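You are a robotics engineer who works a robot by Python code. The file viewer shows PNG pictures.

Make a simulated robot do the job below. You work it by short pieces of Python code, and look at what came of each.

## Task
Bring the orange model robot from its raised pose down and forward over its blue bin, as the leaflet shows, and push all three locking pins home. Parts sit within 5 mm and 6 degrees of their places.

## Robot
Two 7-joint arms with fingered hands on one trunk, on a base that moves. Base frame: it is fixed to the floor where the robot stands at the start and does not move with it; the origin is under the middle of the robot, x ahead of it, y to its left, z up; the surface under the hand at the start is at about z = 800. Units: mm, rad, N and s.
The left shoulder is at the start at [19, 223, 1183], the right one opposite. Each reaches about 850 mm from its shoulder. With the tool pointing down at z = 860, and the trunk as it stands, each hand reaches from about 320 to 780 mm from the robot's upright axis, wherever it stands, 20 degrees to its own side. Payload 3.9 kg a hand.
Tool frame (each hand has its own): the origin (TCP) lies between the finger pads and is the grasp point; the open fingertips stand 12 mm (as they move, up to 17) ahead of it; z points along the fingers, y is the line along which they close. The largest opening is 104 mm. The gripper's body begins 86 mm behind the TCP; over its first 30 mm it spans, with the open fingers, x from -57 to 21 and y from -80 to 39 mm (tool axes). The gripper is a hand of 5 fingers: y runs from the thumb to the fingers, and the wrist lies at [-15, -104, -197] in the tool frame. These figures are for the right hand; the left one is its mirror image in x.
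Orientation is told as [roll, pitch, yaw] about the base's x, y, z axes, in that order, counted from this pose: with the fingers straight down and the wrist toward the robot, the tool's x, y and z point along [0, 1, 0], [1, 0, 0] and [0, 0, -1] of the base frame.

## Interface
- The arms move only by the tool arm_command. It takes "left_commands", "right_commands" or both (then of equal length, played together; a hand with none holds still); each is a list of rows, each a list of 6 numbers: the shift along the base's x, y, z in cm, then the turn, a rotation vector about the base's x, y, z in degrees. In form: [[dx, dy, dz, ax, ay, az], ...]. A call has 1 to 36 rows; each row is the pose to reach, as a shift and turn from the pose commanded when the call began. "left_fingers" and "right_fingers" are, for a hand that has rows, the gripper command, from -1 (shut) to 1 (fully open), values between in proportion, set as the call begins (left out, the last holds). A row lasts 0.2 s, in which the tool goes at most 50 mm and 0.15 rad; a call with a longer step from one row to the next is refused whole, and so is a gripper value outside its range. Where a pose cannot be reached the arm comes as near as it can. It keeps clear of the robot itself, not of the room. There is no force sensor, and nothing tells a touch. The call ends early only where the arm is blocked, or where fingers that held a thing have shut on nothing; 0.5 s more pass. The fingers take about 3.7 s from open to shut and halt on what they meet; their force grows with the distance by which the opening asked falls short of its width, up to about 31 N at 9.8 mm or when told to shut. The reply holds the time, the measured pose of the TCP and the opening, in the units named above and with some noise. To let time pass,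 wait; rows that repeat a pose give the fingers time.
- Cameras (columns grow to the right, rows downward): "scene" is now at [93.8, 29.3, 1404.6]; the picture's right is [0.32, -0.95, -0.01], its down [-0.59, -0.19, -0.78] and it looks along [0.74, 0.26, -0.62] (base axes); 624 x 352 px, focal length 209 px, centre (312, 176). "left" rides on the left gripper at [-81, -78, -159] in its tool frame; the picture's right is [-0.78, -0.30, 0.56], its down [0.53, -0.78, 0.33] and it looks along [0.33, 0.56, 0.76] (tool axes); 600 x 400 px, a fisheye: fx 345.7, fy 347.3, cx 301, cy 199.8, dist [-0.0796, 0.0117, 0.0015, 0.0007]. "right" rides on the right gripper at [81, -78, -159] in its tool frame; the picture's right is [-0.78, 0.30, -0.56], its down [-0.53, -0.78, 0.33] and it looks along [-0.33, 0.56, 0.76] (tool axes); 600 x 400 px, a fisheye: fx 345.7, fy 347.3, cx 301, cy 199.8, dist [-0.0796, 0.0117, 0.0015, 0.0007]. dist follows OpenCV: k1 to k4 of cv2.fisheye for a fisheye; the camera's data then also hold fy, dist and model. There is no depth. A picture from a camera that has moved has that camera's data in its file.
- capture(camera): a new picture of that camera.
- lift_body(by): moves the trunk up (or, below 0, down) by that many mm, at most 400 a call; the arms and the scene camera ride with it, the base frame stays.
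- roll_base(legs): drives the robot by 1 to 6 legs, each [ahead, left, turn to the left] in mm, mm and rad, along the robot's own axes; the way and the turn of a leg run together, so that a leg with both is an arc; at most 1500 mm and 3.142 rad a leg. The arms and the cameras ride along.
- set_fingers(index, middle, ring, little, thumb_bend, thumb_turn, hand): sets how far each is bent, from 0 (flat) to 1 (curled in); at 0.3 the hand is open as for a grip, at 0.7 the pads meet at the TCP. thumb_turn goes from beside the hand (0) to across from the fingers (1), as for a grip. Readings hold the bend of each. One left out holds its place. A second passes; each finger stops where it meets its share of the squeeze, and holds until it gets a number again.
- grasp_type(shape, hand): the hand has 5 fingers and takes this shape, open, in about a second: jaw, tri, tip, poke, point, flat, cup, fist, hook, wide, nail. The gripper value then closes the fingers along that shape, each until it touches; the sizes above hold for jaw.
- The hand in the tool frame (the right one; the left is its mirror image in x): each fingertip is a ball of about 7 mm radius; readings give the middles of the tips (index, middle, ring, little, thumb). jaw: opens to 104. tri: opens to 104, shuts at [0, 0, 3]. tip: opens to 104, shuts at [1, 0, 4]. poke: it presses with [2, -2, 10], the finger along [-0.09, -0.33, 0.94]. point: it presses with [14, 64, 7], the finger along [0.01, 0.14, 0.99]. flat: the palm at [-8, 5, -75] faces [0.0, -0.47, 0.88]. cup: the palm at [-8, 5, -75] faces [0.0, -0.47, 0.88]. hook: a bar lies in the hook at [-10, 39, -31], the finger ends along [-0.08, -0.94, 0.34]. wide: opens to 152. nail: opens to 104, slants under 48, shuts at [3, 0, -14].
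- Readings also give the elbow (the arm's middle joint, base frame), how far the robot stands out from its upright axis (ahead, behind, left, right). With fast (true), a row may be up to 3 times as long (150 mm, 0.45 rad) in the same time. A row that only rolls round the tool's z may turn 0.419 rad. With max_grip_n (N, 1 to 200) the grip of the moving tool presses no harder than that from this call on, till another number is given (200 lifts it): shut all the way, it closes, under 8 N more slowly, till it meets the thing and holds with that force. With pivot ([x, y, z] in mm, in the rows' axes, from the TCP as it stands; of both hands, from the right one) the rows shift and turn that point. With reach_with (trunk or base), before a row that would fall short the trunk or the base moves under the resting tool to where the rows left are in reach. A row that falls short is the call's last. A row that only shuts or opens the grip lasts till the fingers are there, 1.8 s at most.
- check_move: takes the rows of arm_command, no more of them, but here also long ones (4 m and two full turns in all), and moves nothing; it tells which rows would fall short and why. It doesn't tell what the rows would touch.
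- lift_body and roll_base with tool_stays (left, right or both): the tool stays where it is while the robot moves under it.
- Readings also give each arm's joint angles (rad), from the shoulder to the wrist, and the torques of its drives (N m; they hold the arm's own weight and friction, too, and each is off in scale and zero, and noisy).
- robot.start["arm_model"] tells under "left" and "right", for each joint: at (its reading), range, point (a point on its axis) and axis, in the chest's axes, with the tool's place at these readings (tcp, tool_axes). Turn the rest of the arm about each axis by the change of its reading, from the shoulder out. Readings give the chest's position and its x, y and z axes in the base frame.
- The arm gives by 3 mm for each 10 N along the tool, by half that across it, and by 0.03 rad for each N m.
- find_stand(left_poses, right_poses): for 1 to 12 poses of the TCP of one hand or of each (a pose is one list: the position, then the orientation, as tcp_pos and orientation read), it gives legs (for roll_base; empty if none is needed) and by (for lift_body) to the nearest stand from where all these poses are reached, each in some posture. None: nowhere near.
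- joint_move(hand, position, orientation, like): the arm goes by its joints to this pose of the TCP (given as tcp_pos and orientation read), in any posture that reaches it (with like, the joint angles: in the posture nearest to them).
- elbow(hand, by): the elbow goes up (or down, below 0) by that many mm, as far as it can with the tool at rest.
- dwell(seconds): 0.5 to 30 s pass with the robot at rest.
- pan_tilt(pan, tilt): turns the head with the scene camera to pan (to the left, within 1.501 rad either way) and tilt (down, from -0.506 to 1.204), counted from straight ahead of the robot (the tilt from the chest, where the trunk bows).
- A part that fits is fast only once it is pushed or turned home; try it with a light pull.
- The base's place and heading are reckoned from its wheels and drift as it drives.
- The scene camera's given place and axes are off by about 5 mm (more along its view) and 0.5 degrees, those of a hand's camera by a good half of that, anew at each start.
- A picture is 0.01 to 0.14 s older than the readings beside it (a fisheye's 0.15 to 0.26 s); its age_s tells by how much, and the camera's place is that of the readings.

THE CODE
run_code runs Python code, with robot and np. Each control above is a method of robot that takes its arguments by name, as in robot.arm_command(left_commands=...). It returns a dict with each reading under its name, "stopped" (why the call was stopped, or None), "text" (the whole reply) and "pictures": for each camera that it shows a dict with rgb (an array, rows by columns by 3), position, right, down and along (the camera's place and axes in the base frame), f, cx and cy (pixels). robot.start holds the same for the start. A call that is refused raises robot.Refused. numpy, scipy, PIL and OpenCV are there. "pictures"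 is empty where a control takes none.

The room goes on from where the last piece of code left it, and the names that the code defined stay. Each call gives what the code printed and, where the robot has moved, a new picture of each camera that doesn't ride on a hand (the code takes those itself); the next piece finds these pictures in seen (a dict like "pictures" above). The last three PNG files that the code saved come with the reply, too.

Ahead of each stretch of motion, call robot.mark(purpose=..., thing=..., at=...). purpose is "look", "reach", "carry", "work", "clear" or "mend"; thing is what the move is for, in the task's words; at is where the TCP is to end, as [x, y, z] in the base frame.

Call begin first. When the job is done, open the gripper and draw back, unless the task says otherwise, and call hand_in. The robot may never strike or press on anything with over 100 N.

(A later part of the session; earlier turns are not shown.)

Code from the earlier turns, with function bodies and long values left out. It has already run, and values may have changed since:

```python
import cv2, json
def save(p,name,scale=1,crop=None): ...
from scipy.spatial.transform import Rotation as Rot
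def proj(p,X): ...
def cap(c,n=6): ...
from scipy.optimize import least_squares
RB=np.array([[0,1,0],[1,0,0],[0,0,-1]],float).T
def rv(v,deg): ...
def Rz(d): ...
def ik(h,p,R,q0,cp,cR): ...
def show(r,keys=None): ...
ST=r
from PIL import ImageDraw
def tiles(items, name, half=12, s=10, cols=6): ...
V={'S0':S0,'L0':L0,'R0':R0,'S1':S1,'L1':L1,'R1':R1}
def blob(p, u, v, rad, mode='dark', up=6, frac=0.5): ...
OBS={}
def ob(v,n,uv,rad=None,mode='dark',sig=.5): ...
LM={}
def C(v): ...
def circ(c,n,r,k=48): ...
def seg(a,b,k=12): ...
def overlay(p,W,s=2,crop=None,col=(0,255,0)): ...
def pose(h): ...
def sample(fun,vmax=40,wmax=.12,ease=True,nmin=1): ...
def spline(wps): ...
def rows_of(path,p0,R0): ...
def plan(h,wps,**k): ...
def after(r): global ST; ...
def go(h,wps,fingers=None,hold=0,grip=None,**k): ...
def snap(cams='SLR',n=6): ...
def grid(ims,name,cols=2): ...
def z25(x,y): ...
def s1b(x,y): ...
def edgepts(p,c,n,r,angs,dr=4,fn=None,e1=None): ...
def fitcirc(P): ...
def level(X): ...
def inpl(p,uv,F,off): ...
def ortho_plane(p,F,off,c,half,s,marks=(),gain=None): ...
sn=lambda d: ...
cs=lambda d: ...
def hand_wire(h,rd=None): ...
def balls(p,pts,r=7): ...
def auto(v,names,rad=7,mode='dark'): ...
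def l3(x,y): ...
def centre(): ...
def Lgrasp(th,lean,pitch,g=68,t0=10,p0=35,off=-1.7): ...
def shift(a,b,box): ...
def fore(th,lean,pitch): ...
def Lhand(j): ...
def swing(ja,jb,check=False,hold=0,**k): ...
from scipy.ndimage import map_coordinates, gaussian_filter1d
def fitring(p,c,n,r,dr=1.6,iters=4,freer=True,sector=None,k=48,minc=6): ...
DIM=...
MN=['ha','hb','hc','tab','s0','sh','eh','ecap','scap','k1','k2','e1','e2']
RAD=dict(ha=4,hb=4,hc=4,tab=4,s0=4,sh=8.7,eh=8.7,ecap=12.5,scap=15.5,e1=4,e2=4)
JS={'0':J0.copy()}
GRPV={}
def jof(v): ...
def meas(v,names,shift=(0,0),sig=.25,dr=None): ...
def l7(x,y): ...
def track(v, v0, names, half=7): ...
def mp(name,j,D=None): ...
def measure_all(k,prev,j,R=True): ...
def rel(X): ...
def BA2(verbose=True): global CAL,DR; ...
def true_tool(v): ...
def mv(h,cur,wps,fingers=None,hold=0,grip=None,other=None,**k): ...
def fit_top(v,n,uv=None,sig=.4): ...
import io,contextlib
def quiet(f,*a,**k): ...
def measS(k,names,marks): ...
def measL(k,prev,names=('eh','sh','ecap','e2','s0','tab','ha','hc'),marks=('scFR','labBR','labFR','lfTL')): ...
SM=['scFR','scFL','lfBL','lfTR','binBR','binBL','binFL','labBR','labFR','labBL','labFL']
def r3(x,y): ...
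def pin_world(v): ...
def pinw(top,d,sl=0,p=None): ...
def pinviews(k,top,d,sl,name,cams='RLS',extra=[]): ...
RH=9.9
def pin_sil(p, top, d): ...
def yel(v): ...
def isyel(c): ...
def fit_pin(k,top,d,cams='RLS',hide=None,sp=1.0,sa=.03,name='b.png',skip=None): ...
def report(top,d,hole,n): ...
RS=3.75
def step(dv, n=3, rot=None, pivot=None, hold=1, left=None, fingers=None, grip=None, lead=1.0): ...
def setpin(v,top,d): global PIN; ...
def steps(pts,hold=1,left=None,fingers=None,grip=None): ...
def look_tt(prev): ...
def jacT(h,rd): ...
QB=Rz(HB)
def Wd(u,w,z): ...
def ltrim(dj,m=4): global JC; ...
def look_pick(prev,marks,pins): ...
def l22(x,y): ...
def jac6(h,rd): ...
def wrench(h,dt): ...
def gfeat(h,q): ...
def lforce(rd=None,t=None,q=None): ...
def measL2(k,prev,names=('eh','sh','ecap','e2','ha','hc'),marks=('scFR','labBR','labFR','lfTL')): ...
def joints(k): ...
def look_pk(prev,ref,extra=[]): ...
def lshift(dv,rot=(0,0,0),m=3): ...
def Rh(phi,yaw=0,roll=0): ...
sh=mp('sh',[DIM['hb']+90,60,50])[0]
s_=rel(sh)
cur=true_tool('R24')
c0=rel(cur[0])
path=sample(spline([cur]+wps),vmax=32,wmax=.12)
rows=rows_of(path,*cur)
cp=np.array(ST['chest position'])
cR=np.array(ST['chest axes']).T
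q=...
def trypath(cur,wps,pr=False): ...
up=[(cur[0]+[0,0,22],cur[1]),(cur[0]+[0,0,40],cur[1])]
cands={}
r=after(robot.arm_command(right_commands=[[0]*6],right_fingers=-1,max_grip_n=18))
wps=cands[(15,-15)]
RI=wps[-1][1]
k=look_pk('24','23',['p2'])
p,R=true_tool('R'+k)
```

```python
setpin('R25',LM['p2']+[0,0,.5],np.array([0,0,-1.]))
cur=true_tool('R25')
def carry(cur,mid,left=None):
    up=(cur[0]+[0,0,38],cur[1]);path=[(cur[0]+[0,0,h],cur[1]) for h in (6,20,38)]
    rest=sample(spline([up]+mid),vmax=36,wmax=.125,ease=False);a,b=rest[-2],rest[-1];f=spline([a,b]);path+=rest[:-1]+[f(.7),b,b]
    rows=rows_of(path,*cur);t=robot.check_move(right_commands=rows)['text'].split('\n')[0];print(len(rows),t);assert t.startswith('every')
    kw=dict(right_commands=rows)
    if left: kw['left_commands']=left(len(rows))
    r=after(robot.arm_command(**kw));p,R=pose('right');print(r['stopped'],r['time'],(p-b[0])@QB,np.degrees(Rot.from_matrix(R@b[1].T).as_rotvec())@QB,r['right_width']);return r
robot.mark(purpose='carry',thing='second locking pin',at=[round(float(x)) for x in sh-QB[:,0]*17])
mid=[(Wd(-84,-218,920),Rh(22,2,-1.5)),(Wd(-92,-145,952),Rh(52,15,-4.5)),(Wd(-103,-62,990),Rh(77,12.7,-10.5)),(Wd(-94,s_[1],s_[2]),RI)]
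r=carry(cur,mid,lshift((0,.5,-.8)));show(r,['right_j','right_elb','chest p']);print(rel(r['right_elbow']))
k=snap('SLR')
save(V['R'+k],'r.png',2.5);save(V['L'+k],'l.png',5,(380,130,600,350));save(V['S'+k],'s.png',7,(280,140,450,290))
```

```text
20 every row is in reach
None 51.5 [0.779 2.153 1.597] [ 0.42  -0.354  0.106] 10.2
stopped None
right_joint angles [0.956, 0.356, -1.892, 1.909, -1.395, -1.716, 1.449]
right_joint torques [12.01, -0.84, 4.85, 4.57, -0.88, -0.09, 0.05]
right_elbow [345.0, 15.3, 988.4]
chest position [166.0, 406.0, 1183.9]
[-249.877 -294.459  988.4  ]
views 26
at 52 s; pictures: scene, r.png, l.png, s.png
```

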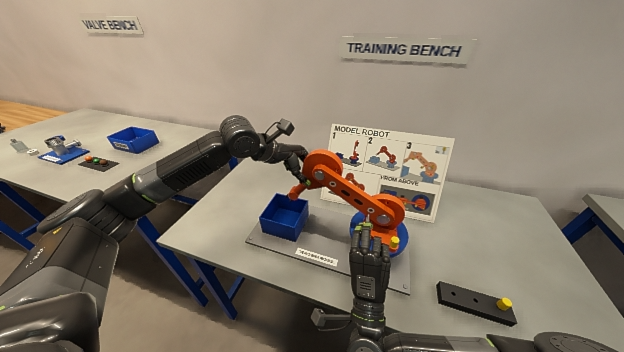

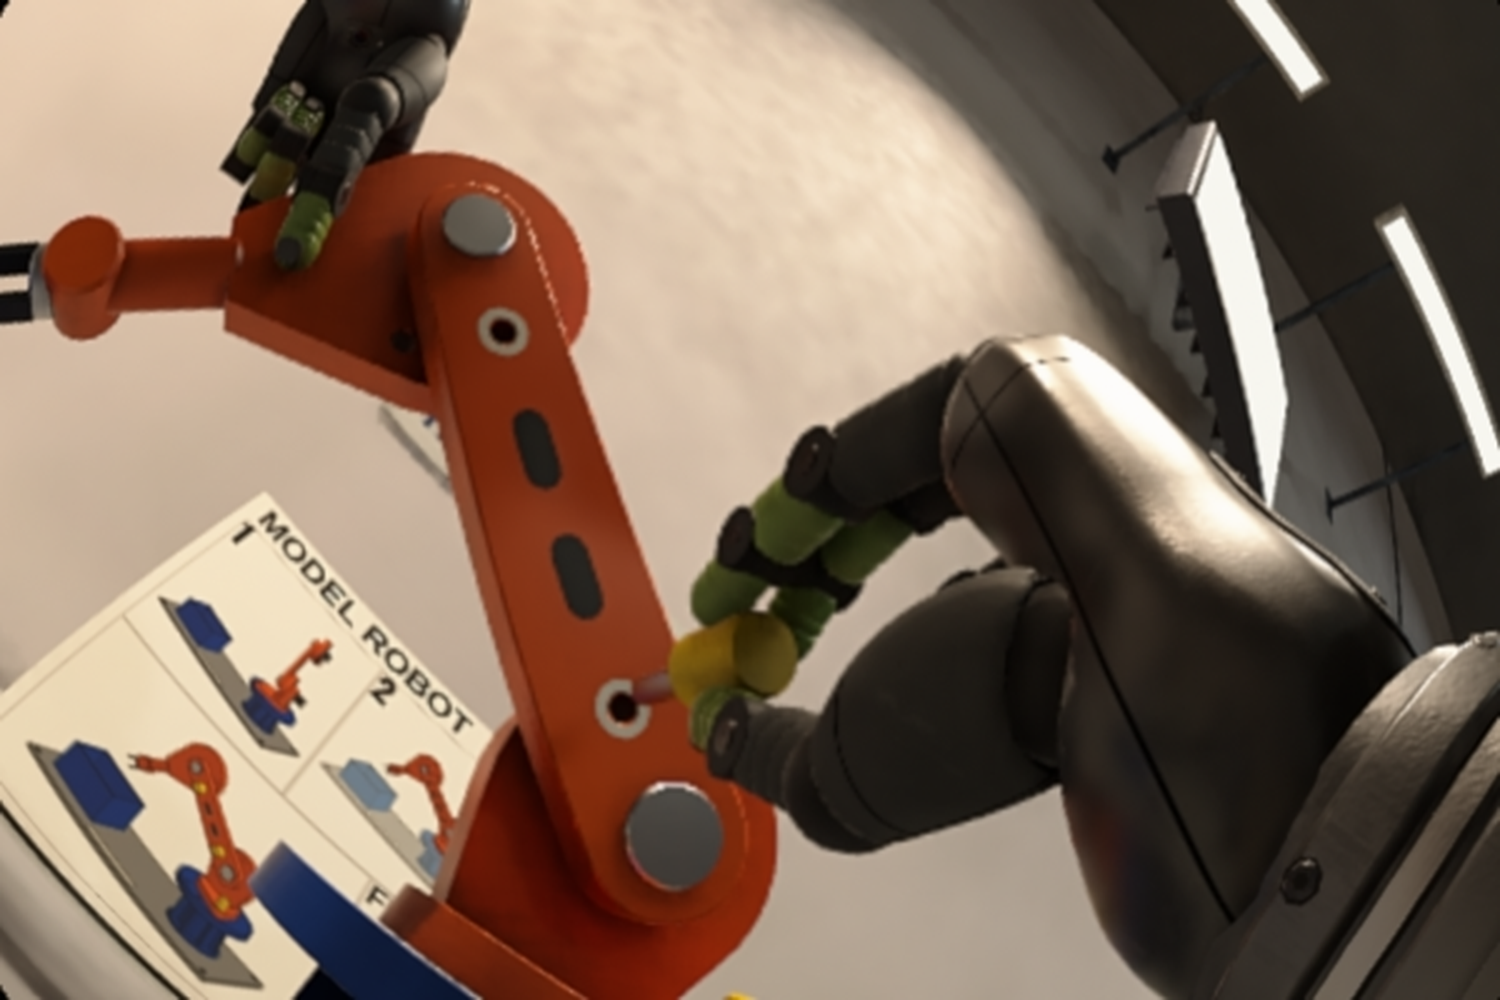

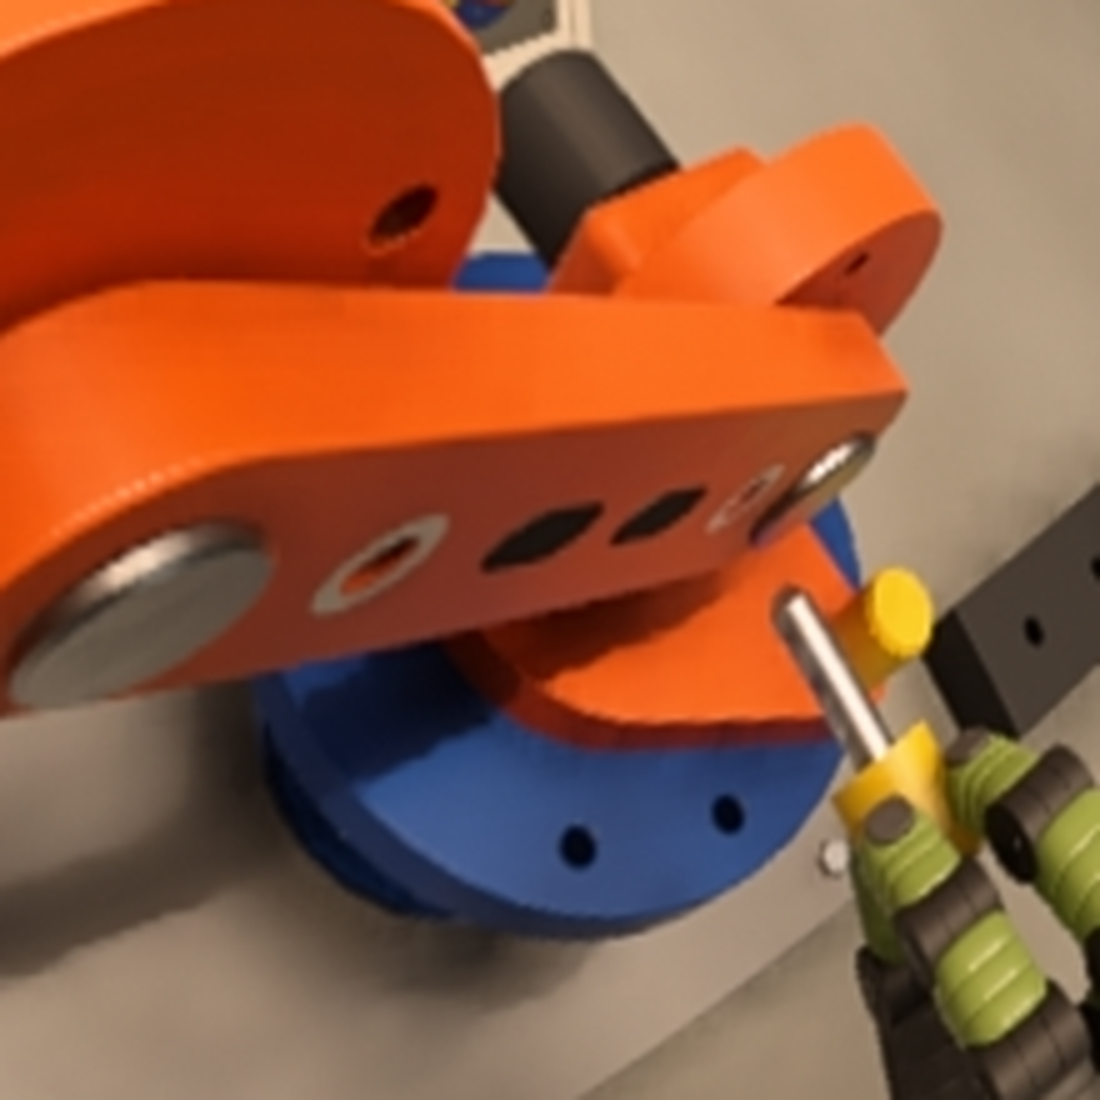

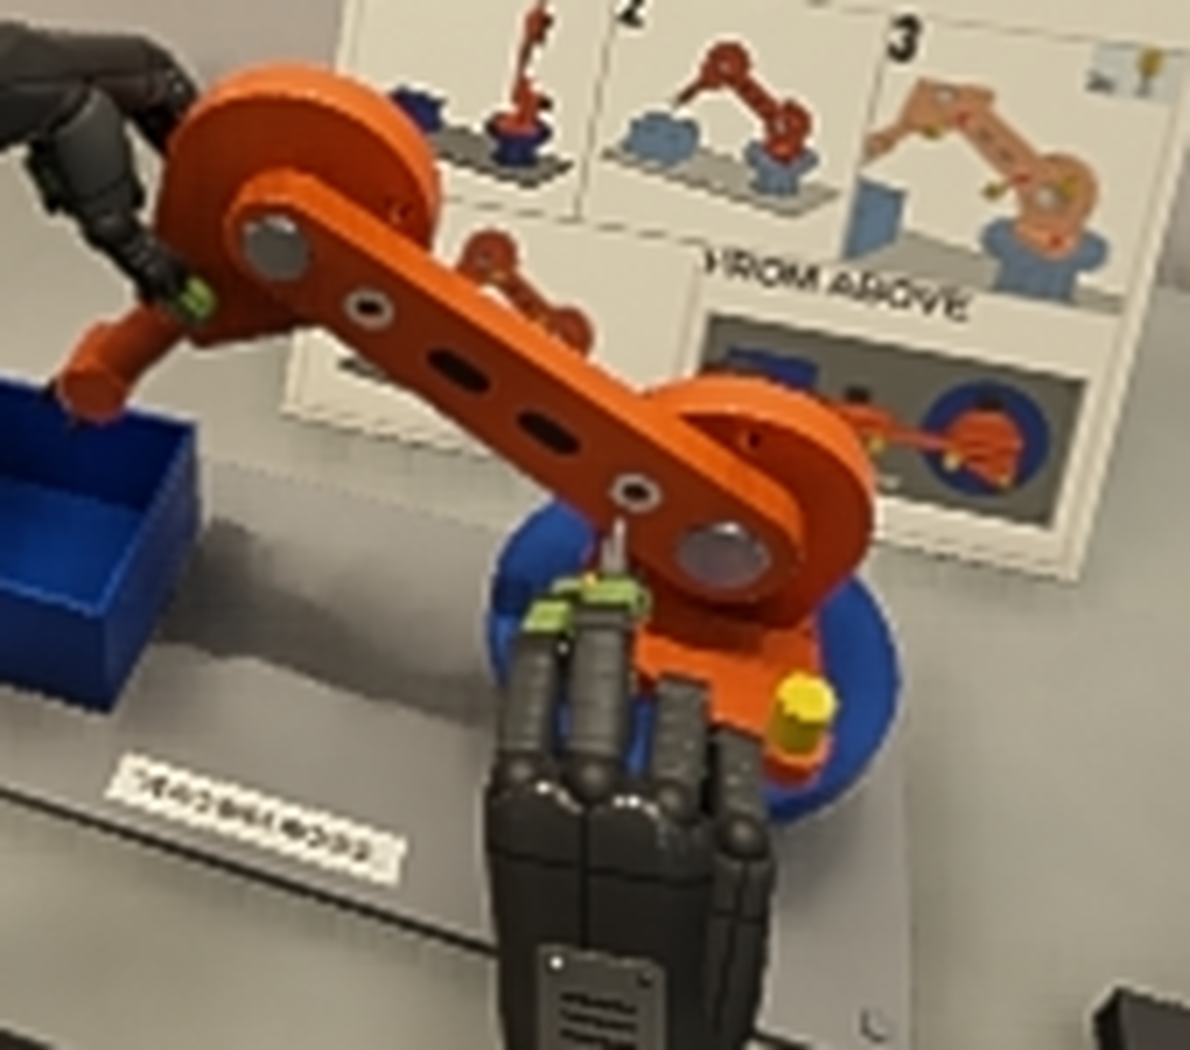

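```python
_mp2=mp
def mp(name,j,D=None):
    if name=='e0': return _mp2('e2',[j[0],j[1],j[2]-90],D)
    return _mp2(name,j,D)
MN.append('e0');RAD['e0']=4
JS['26']=JS['25'].copy();GRPV['26']='26'
its=measL2('26','22',marks=('labBR','labFR','lfTL'));its=meas('L26',['eh','sh','ecap','e2','ha','hc'])+measS('26',['ecap','k1','k2','sh','eh'],[n for n in SM if n!='scFR']+['lfBR','p3'])
for n,uv in dict(sh=(622,708),eh=(503,332),ecap=(479,222),scap=(677,835),k1=(536,448),k2=(578,576),e0=(404,341),wr=(87,251)).items(): ob('R26',n,z25(*uv))
its+=meas('R26',['sh','eh','ecap','scap','k1','k2','e0','wr']);ob('R26','lfTL',z25(265,490),sig=1)
BA2(26);tiles(its,'a.png',half=22,s=4,cols=9);print(lforce())
hole,hn=mp('sh',JS['26'])
report(*pin_world('R26'),hole,hn)
top,d=fit_pin('26',*pin_world('R26'),hide=(hole,hn));report(top,d,hole,hn)
```

```text
L26 9 rms 0.23 [] [ 0.5 -0.6 -0.2 -0.   0.1 -0.6]
R26 9 rms 17.75 [('k1', [15.9, 50.5]), ('k2', [-16.0, -51.1]), ('e0', [1.0, 0.4])] [-0.2 -0.2 -0.3  0.7 -0.  -0.4]
S26 17 rms 0.16 [] [ 0.   0.1 -0.   0.2  0.1  0.1]
S [ 2.8  3.1  4.2  5.7  2.7 -4.3] L [ 0.3  0.7  1.5 -2.   0.5 -5.2] R [-0.4  0.6  5.5 -0.6 -3.6 -0.2] 
{'cx': 670.59, 'cy': 223.06, 'zb': 907.61, 'ht': 16.49, 'hs': 73.93, 'L': 199.86, 'rp': 40.09, 'rt': 67.03, 'fu': 27.52, 'ff': 8.01, 'fc': 30.44, 'hb': -17.12, 'k1': 80.25, 'k2': 119.67, 'wg': 139.72, 'wn': 14.41, 'wh': -0.3}
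state 25 [73.071 59.795 52.85 ] joint errors [ 0.19 -0.21  3.06] +- [0.14 0.13 0.81]
state 26 [73.238 59.734 53.006] joint errors [ 0.35 -0.27  3.27] +- [0.14 0.11 0.4 ]
('F', array([ 0.7, -4.2,  1.1]), 'raise-shoulder Nm', np.float64(0.46), 'open-elbow Nm', np.float64(-0.15))
tip-hole (u,w,z) [-15.19   2.12   0.89] top-hole [-73.59   1.93   0.42] axis [1.    0.003 0.008] off deg 0.52
tip-hole (u,w,z) [-15.04   1.28   1.39] top-hole [-73.4    2.89   0.1 ] axis [ 0.999 -0.028  0.022] off deg 2.35
at 52 s; pictures: a.png, b.png
```

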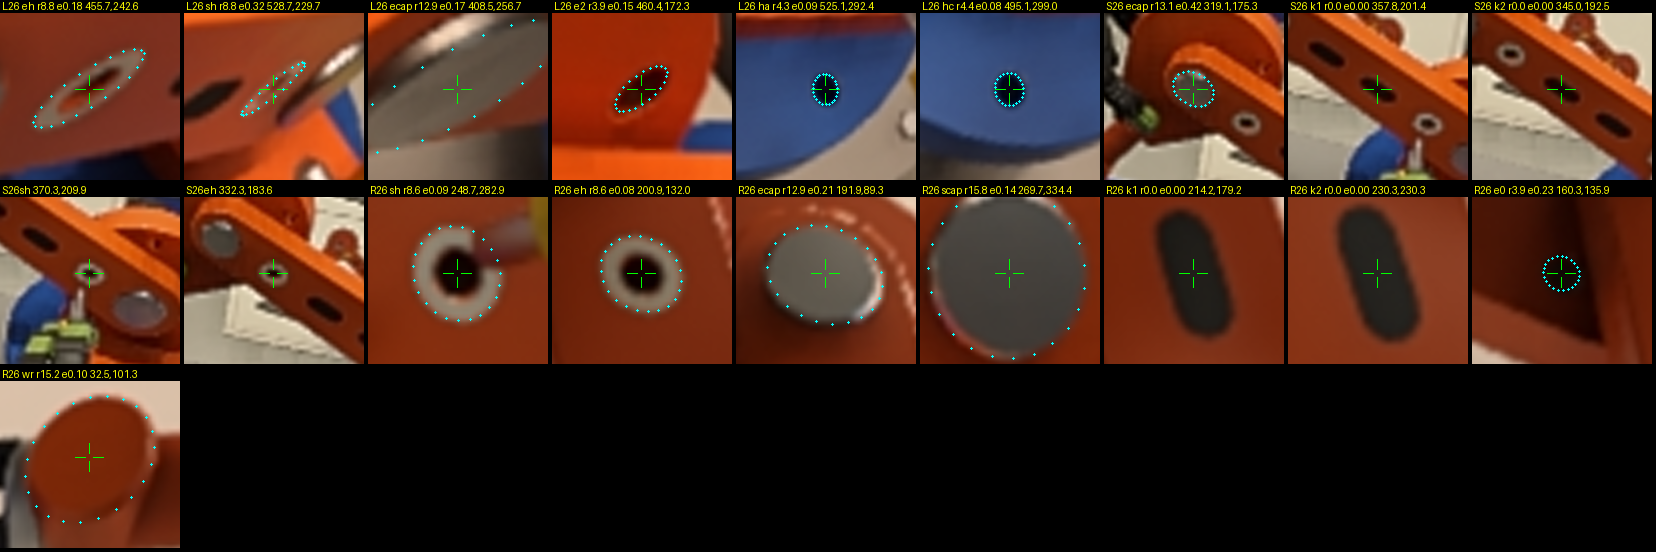

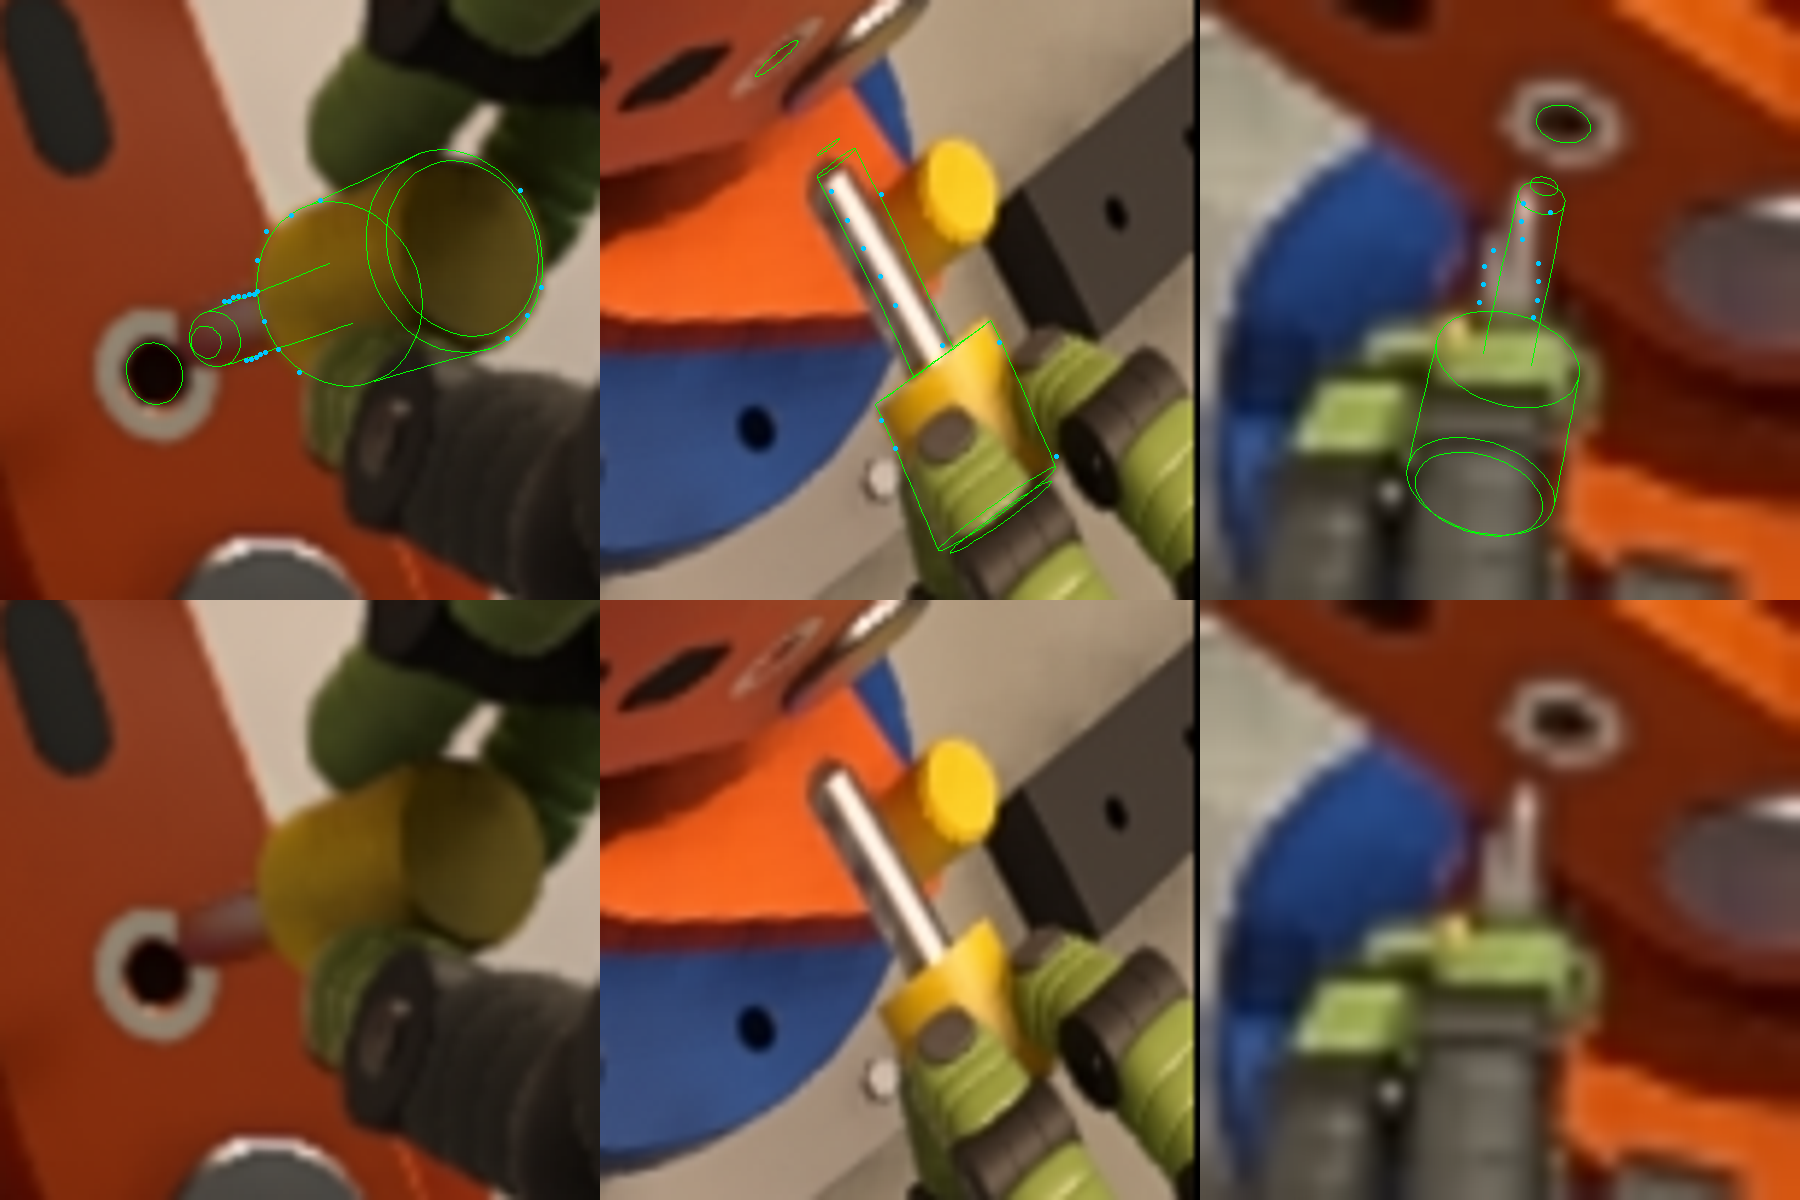

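```python
OBS[('R26','k1')],OBS[('R26','k2')]=OBS[('R26','k2')],OBS[('R26','k1')];OBS.pop(('R26','e0'))
BA2(26)
HH=24.;SL=33.
def fit_pin(k,top,d,cams='RL',hide=None,sp=1.0,sa=.02,name='b.png',showc='RLS'):
    top0=np.array(top,float);d0=np.array(d,float);a=np.cross(d0,[.3,.5,.81]);a/=np.linalg.norm(a);b=np.cross(d0,a)
    def un(x): dd=d0+x[3]*a+x[4]*b;dd/=np.linalg.norm(dd);return top0+d0*12+x[:3]-dd*12,dd
    x=np.zeros(5);PC={c:C(c+k) for c in showc}
    for it in range(4):
        tg={}
        for c in cams:
            p=PC[c];q,n,K,P=pin_sil(p,*un(x));rng=3.5*(1 if it<2 else .85);ts=np.linspace(-rng,rng,29)
            S_=(q[:,None,:]+n[:,None,:]*ts[None,:,None]).astype(np.float32);v=cv2.remap(p['rgb'].astype(np.float32),S_[...,0].copy(),S_[...,1].copy(),cv2.INTER_CUBIC)
            Y=v@[.299,.587,.114];lw=np.where(K=='s',.15,1)[:,None];vv=np.stack([Y*lw,v[...,0]-Y,v[...,2]-Y],2)
            g=np.linalg.norm(gaussian_filter1d(vv,1.5,axis=1,order=1,mode='nearest'),axis=2)/(ts[1]-ts[0]);gm=g.max(1);w=np.clip(g-.6*gm[:,None],0,None);te=(w*ts).sum(1)/np.maximum(w.sum(1),1e-9)
            ok=(gm>4)&(q[:,0]<p['rgb'].shape[1]-5)&(q[:,1]<p['rgb'].shape[0]-5)&(q.min(1)>5)&(np.abs(te)<rng*.8)
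            ins=v[:,:5].mean(1);out=v[:,-5:].mean(1)
            ok&=np.where(K=='h',isyel(ins)&~isyel(out)&~((out[:,1]>.93*out[:,0])&(out[:,2]<.6*out[:,1]))&(out.max(1)>60),~isyel(ins))
            if hide is not None: ok&=((P-hide[0])@hide[1]>1)
            tg[c]=(q+n*te[:,None],ok,np.clip(np.sqrt(gm/15),.4,1))
        def f(x):
            r=[x[:3]/sp,x[3:]/sa]
            for c in cams:
                q,n,K,_=pin_sil(PC[c],*un(x));t,ok,w=tg[c];e=(((q-t)*n).sum(1)*w/.6)[ok];r.append(np.sign(e)*np.sqrt(2*np.log1p(e*e/2)))
            return np.concatenate(r)
        s=least_squares(f,x,x_scale=[1,1,1,.03,.03]);x=s.x
    top,d=un(x);ims=[]
    for c in showc:
        p=PC[c];u,v=proj(p,top+d*38)[0];h=int(42*p['f']/np.linalg.norm(top+d*33-p['position'])*(.9 if c=='R' else 1.15 if c=='S' else 1));box=(int(u-h),int(v-h),int(u-h)+2*h,int(v-h)+2*h);sc_=600/(2*h)
        im=overlay(p,pinw(top,d,SL,p)+([circ(hide[0],hide[1],4),seg(hide[0],hide[0]+hide[1]*8)] if hide is not None else []),sc_,box);dr=ImageDraw.Draw(im)
        if c in cams:
          for t in tg[c][0][tg[c][1]]:
            X,Y=(t-box[:2]+.5)*sc_-.5;dr.ellipse([X-2,Y-2,X+2,Y+2],fill=(0,200,255))
        ims.append((im,overlay(p,[],sc_,box)))
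    grid([i[0] for i in ims]+[i[1] for i in ims],name,len(showc))
    return top,d
def pinw(top,d,sl=0,p=None):
    top=np.array(top,float);d=np.array(d,float)
    W=[circ(top+d*h,d,r_) for h,r_ in ((0,8.6),(1.3,RH),(HH,RH))]
    if sl:
        W+=[circ(top+d*(HH+sl),d,2),circ(top+d*(HH+sl-2.5),d,RS)]
        if p is not None:
            e=np.cross(d,top-p['position']);e/=np.linalg.norm(e)
            W+=[seg(top+d*HH+s*RS*e,top+d*(HH+sl-2.5)+s*RS*e) for s in (1,-1)]+[seg(top+d*1.3+s*RH*e,top+d*HH+s*RH*e) for s in (1,-1)]
    return W
hole,hn=mp('sh',JS['26']);print('hole axis',-hn@QB)
report(*pin_world('R26'),hole,hn)
top,d=fit_pin('26',*pin_world('R26'),hide=(hole,hn));report(top,d,hole,hn)
```

```text
L26 9 rms 0.24 [] [ 0.4 -0.5 -0.1 -0.1 -0.  -0.4]
R26 8 rms 0.28 [] [-0.  -0.1 -0.3  0.7  0.  -0.6]
S26 17 rms 0.15 [] [-0.   0.1 -0.   0.2  0.1  0.1]
S [ 2.9  3.2  4.1  5.8  2.5 -4.3] L [ 0.3  0.7  1.6 -2.   0.4 -5.2] R [-0.4  0.7  5.6 -0.5 -3.8 -0.3] 
{'cx': 670.57, 'cy': 223.02, 'zb': 907.46, 'ht': 16.5, 'hs': 73.98, 'L': 199.8, 'rp': 40.08, 'rt': 67.03, 'fu': 27.52, 'ff': 8.02, 'fc': 30.43, 'hb': -17.11, 'k1': 79.93, 'k2': 119.78, 'wg': 139.15, 'wn': 15.26, 'wh': 0.22}
state 25 [73.069 59.812 52.995] joint errors [ 0.18 -0.19  3.18] +- [0.14 0.13 0.81]
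state 26 [73.256 59.771 53.591] joint errors [ 0.36 -0.23  3.82] +- [0.14 0.11 0.43]
hole axis [1.    0.007 0.   ]
tip-hole (u,w,z) [-16.33   2.17   1.04] top-hole [-73.32   2.     0.59] axis [1.    0.003 0.008] off deg 0.52
tip-hole (u,w,z) [-16.39   3.24  -0.11] top-hole [-73.39   2.52   0.48] axis [ 1.     0.013 -0.01 ] off deg 0.67
at 52 s; pictures: b.png
```

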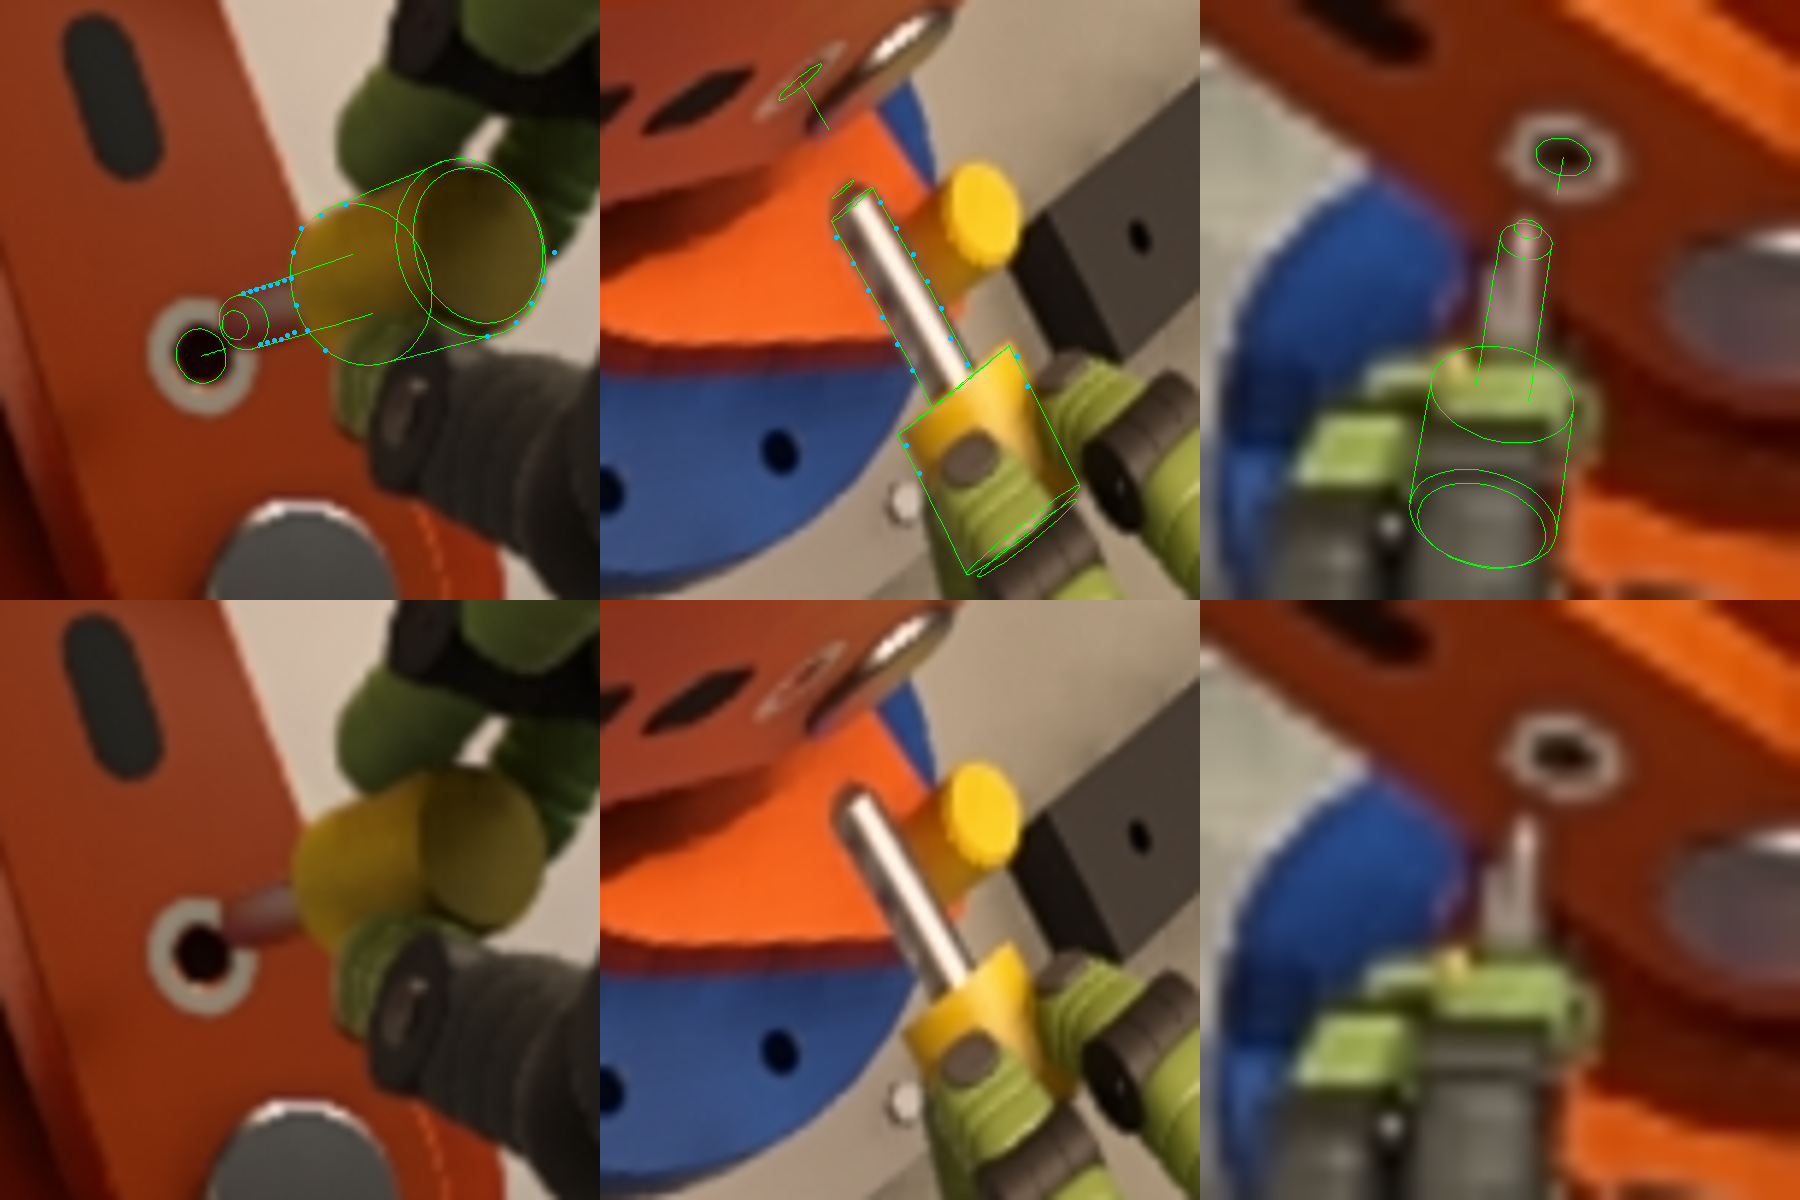

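```python
setpin('R26',top,d)
def measR(k,names):
    v='R'+k;p=C(v);use=[n for n in names if (lambda q:q.min()>22 and q[0]<578 and q[1]<378)(proj(p,mp(n,JS[jof(v)])[0])[0])]
    uv=proj(p,mp('ecap',JS[jof(v)])[0])[0];sh_=np.array(blob(p,*blob(p,*uv,30,'blue',frac=.2),30,'blue',frac=.2))-uv
    if np.linalg.norm(sh_)>4: sh_=np.zeros(2)
    return meas(v,use,shift=sh_*.7)
def look_h(prev,Ln=('eh','sh','ecap','e2','hc'),Rn=('eh','ecap','scap','k1','k2','wr'),Sn=('ecap','k1','k2','eh'),Lm=('labBR','labFR','lfTL'),ref='26'):
    k=snap('SLR');JS[k]=JS[prev].copy();GRPV[k]=k
    its=measL2(k,ref,names=Ln,marks=Lm)+measS(k,list(Sn),['scFL','lfBL','lfTR','binBR','binBL','binFL','lfBR'])
    its+=measR(k,Rn);quiet(track,'R'+k,'R26',['lfTL'],10)
    buf=io.StringIO()
    with contextlib.redirect_stdout(buf): BA2(int(k))
    print('\n'.join(buf.getvalue().split('\n')[:3]));print('joints',joints(k),lforce());tiles(its,'a.png',half=22,s=4,cols=9);return k
robot.mark(purpose='work',thing='second locking pin: push home in the shoulder',at=[round(float(x)) for x in hole+hn*17])
steps([(6,-2.3,.1),(11,-3.25,.1),(14,-3.25,.1)],hold=1)
k=look_h('26');hole,hn=mp('sh',JS[k])
top,d=fit_pin(k,*pin_world('R'+k),hide=(hole,hn));report(top,d,hole,hn);report(*pin_world('R'+k),hole,hn)
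```

```text
stopped None t 52.4 moved [15.27 -4.31 -1.15] width 9.9 tq [12.12, -1.66, 5.13, 4.23, -0.93, -0.12, 0.04] dtq [ 0.11 -0.82  0.28 -0.34 -0.05 -0.03 -0.01]
views 27
lost sh 0.6055953
L27 7 rms 0.32 [] [ 0.4 -0.4  0.1 -0.2 -0.1 -0.3]
R27 7 rms 0.36 [('ecap', [-0.7, -0.7])] [-1.3  0.6  0.7 -1.4 -1.6  0.3]
S27 11 rms 0.16 [] [-0.  0. -0.  0.  0.  0.]
joints [ 0.27 -0.24  3.5 ] ('F', array([ 0.4, -3.8,  1.2]), 'raise-shoulder Nm', np.float64(0.45), 'open-elbow Nm', np.float64(-0.12))
tip-hole (u,w,z) [-3.4  -0.23 -0.37] top-hole [-60.39  -0.96   0.87] axis [ 1.     0.013 -0.022] off deg 1.32
tip-hole (u,w,z) [-3.05 -0.33  0.28] top-hole [-60.04  -1.08   0.85] axis [ 1.     0.013 -0.01 ] off deg 0.71
at 52 s; pictures: scene, a.png, b.png
```

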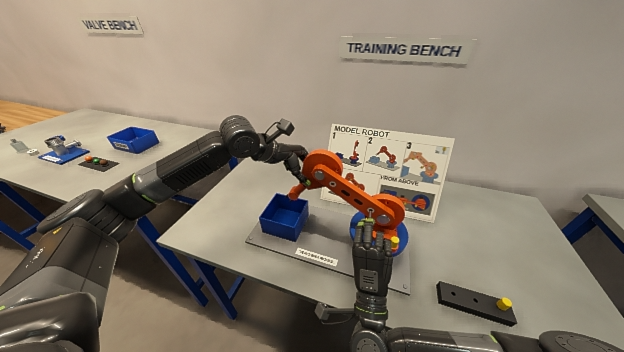

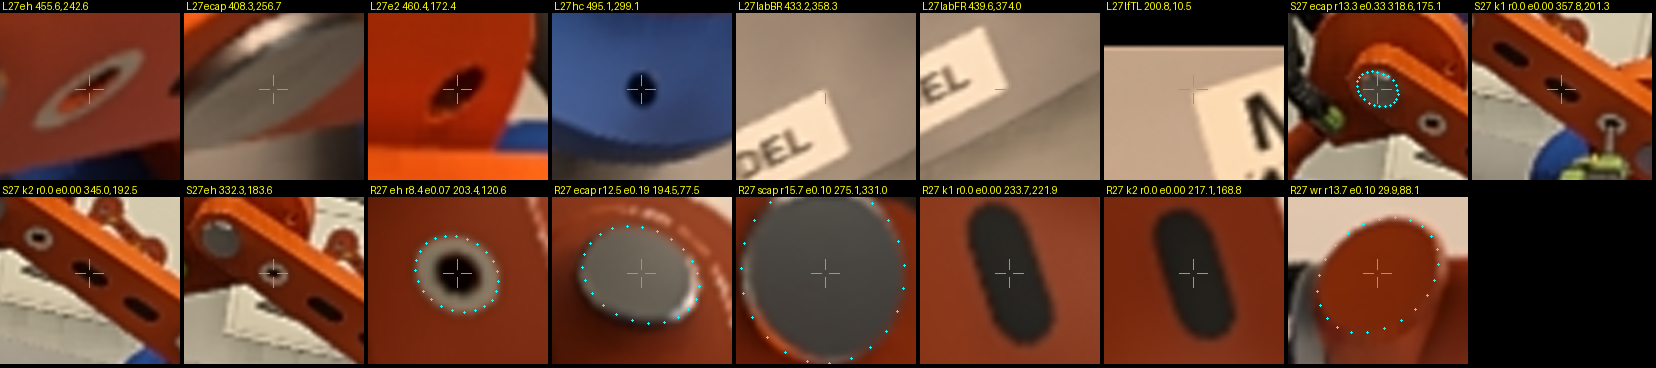

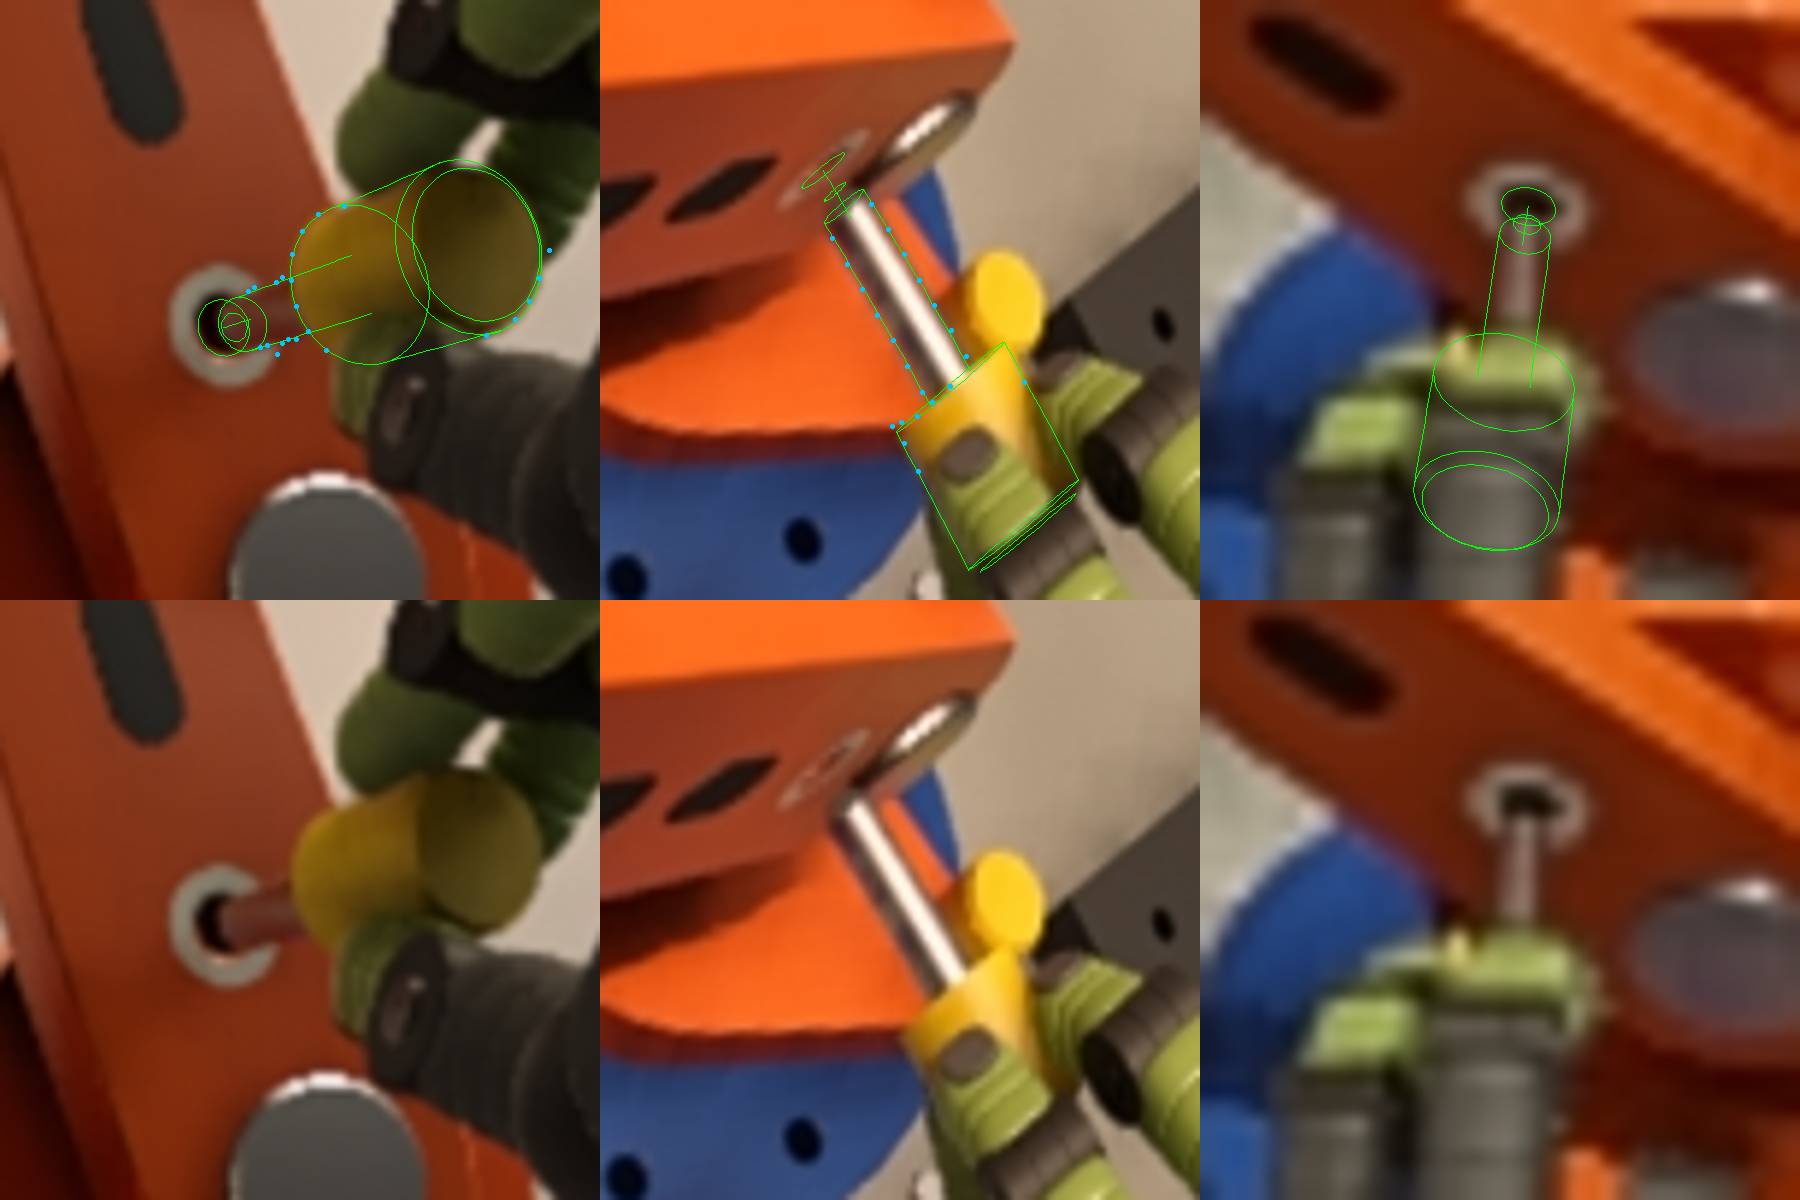

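```python
steps([(2.5,.25,.2),(6,.3,.15),(10,.4,0),(15,.55,-.25),(20,.7,-.5),(24,.8,-.6),(28,.85,-.7)],hold=0)
k=look_h('27',Sn=('ecap','k2','eh'),Rn=('eh','ecap','k1','k2','wr'));hole,hn=mp('sh',JS[k])
top,d=fit_pin(k,*pin_world('R'+k),hide=(hole,hn));report(top,d,hole,hn);report(*pin_world('R'+k),hole,hn);print(jac6('right',ST).T[:3])
```

```text
stopped None t 54.1 moved [27.21 -0.17  0.22] width 10.1 tq [12.44, -1.71, 5.53, 3.91, -0.95, -0.22, 0.04] dtq [ 0.32 -0.05  0.4  -0.32 -0.02 -0.1   0.  ]
views 28
lost sh 0.5626963
L28 7 rms 0.24 [] [ 0.5 -0.6 -0.2  0.1 -0.3 -0.7]
R28 6 rms 0.20 [] [-1.4  0.7  0.9 -1.6 -1.1  0.4]
S28 10 rms 0.16 [] [-0.   0.  -0.   0.1  0.1 -0. ]
joints [ 0.3  -0.24  3.51] ('F', array([ 0. , -3.4,  1.3]), 'raise-shoulder Nm', np.float64(0.46), 'open-elbow Nm', np.float64(-0.1))
tip-hole (u,w,z) [23.36  0.35  0.17] top-hole [-33.63  -0.61   0.84] axis [ 1.     0.017 -0.012] off deg 0.88
tip-hole (u,w,z) [23.66 -0.25  0.72] top-hole [-33.33  -1.     1.3 ] axis [ 1.     0.013 -0.01 ] off deg 0.69
[[ 0.181  0.189  0.188 -0.239  0.106 -0.014 -0.009]
 [ 0.002 -0.467 -0.1    0.138 -0.047  0.212  0.037]
 [ 0.446 -0.131  0.333  0.159 -0.191 -0.06   0.003]]
at 54 s; pictures: scene, a.png, b.png
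```

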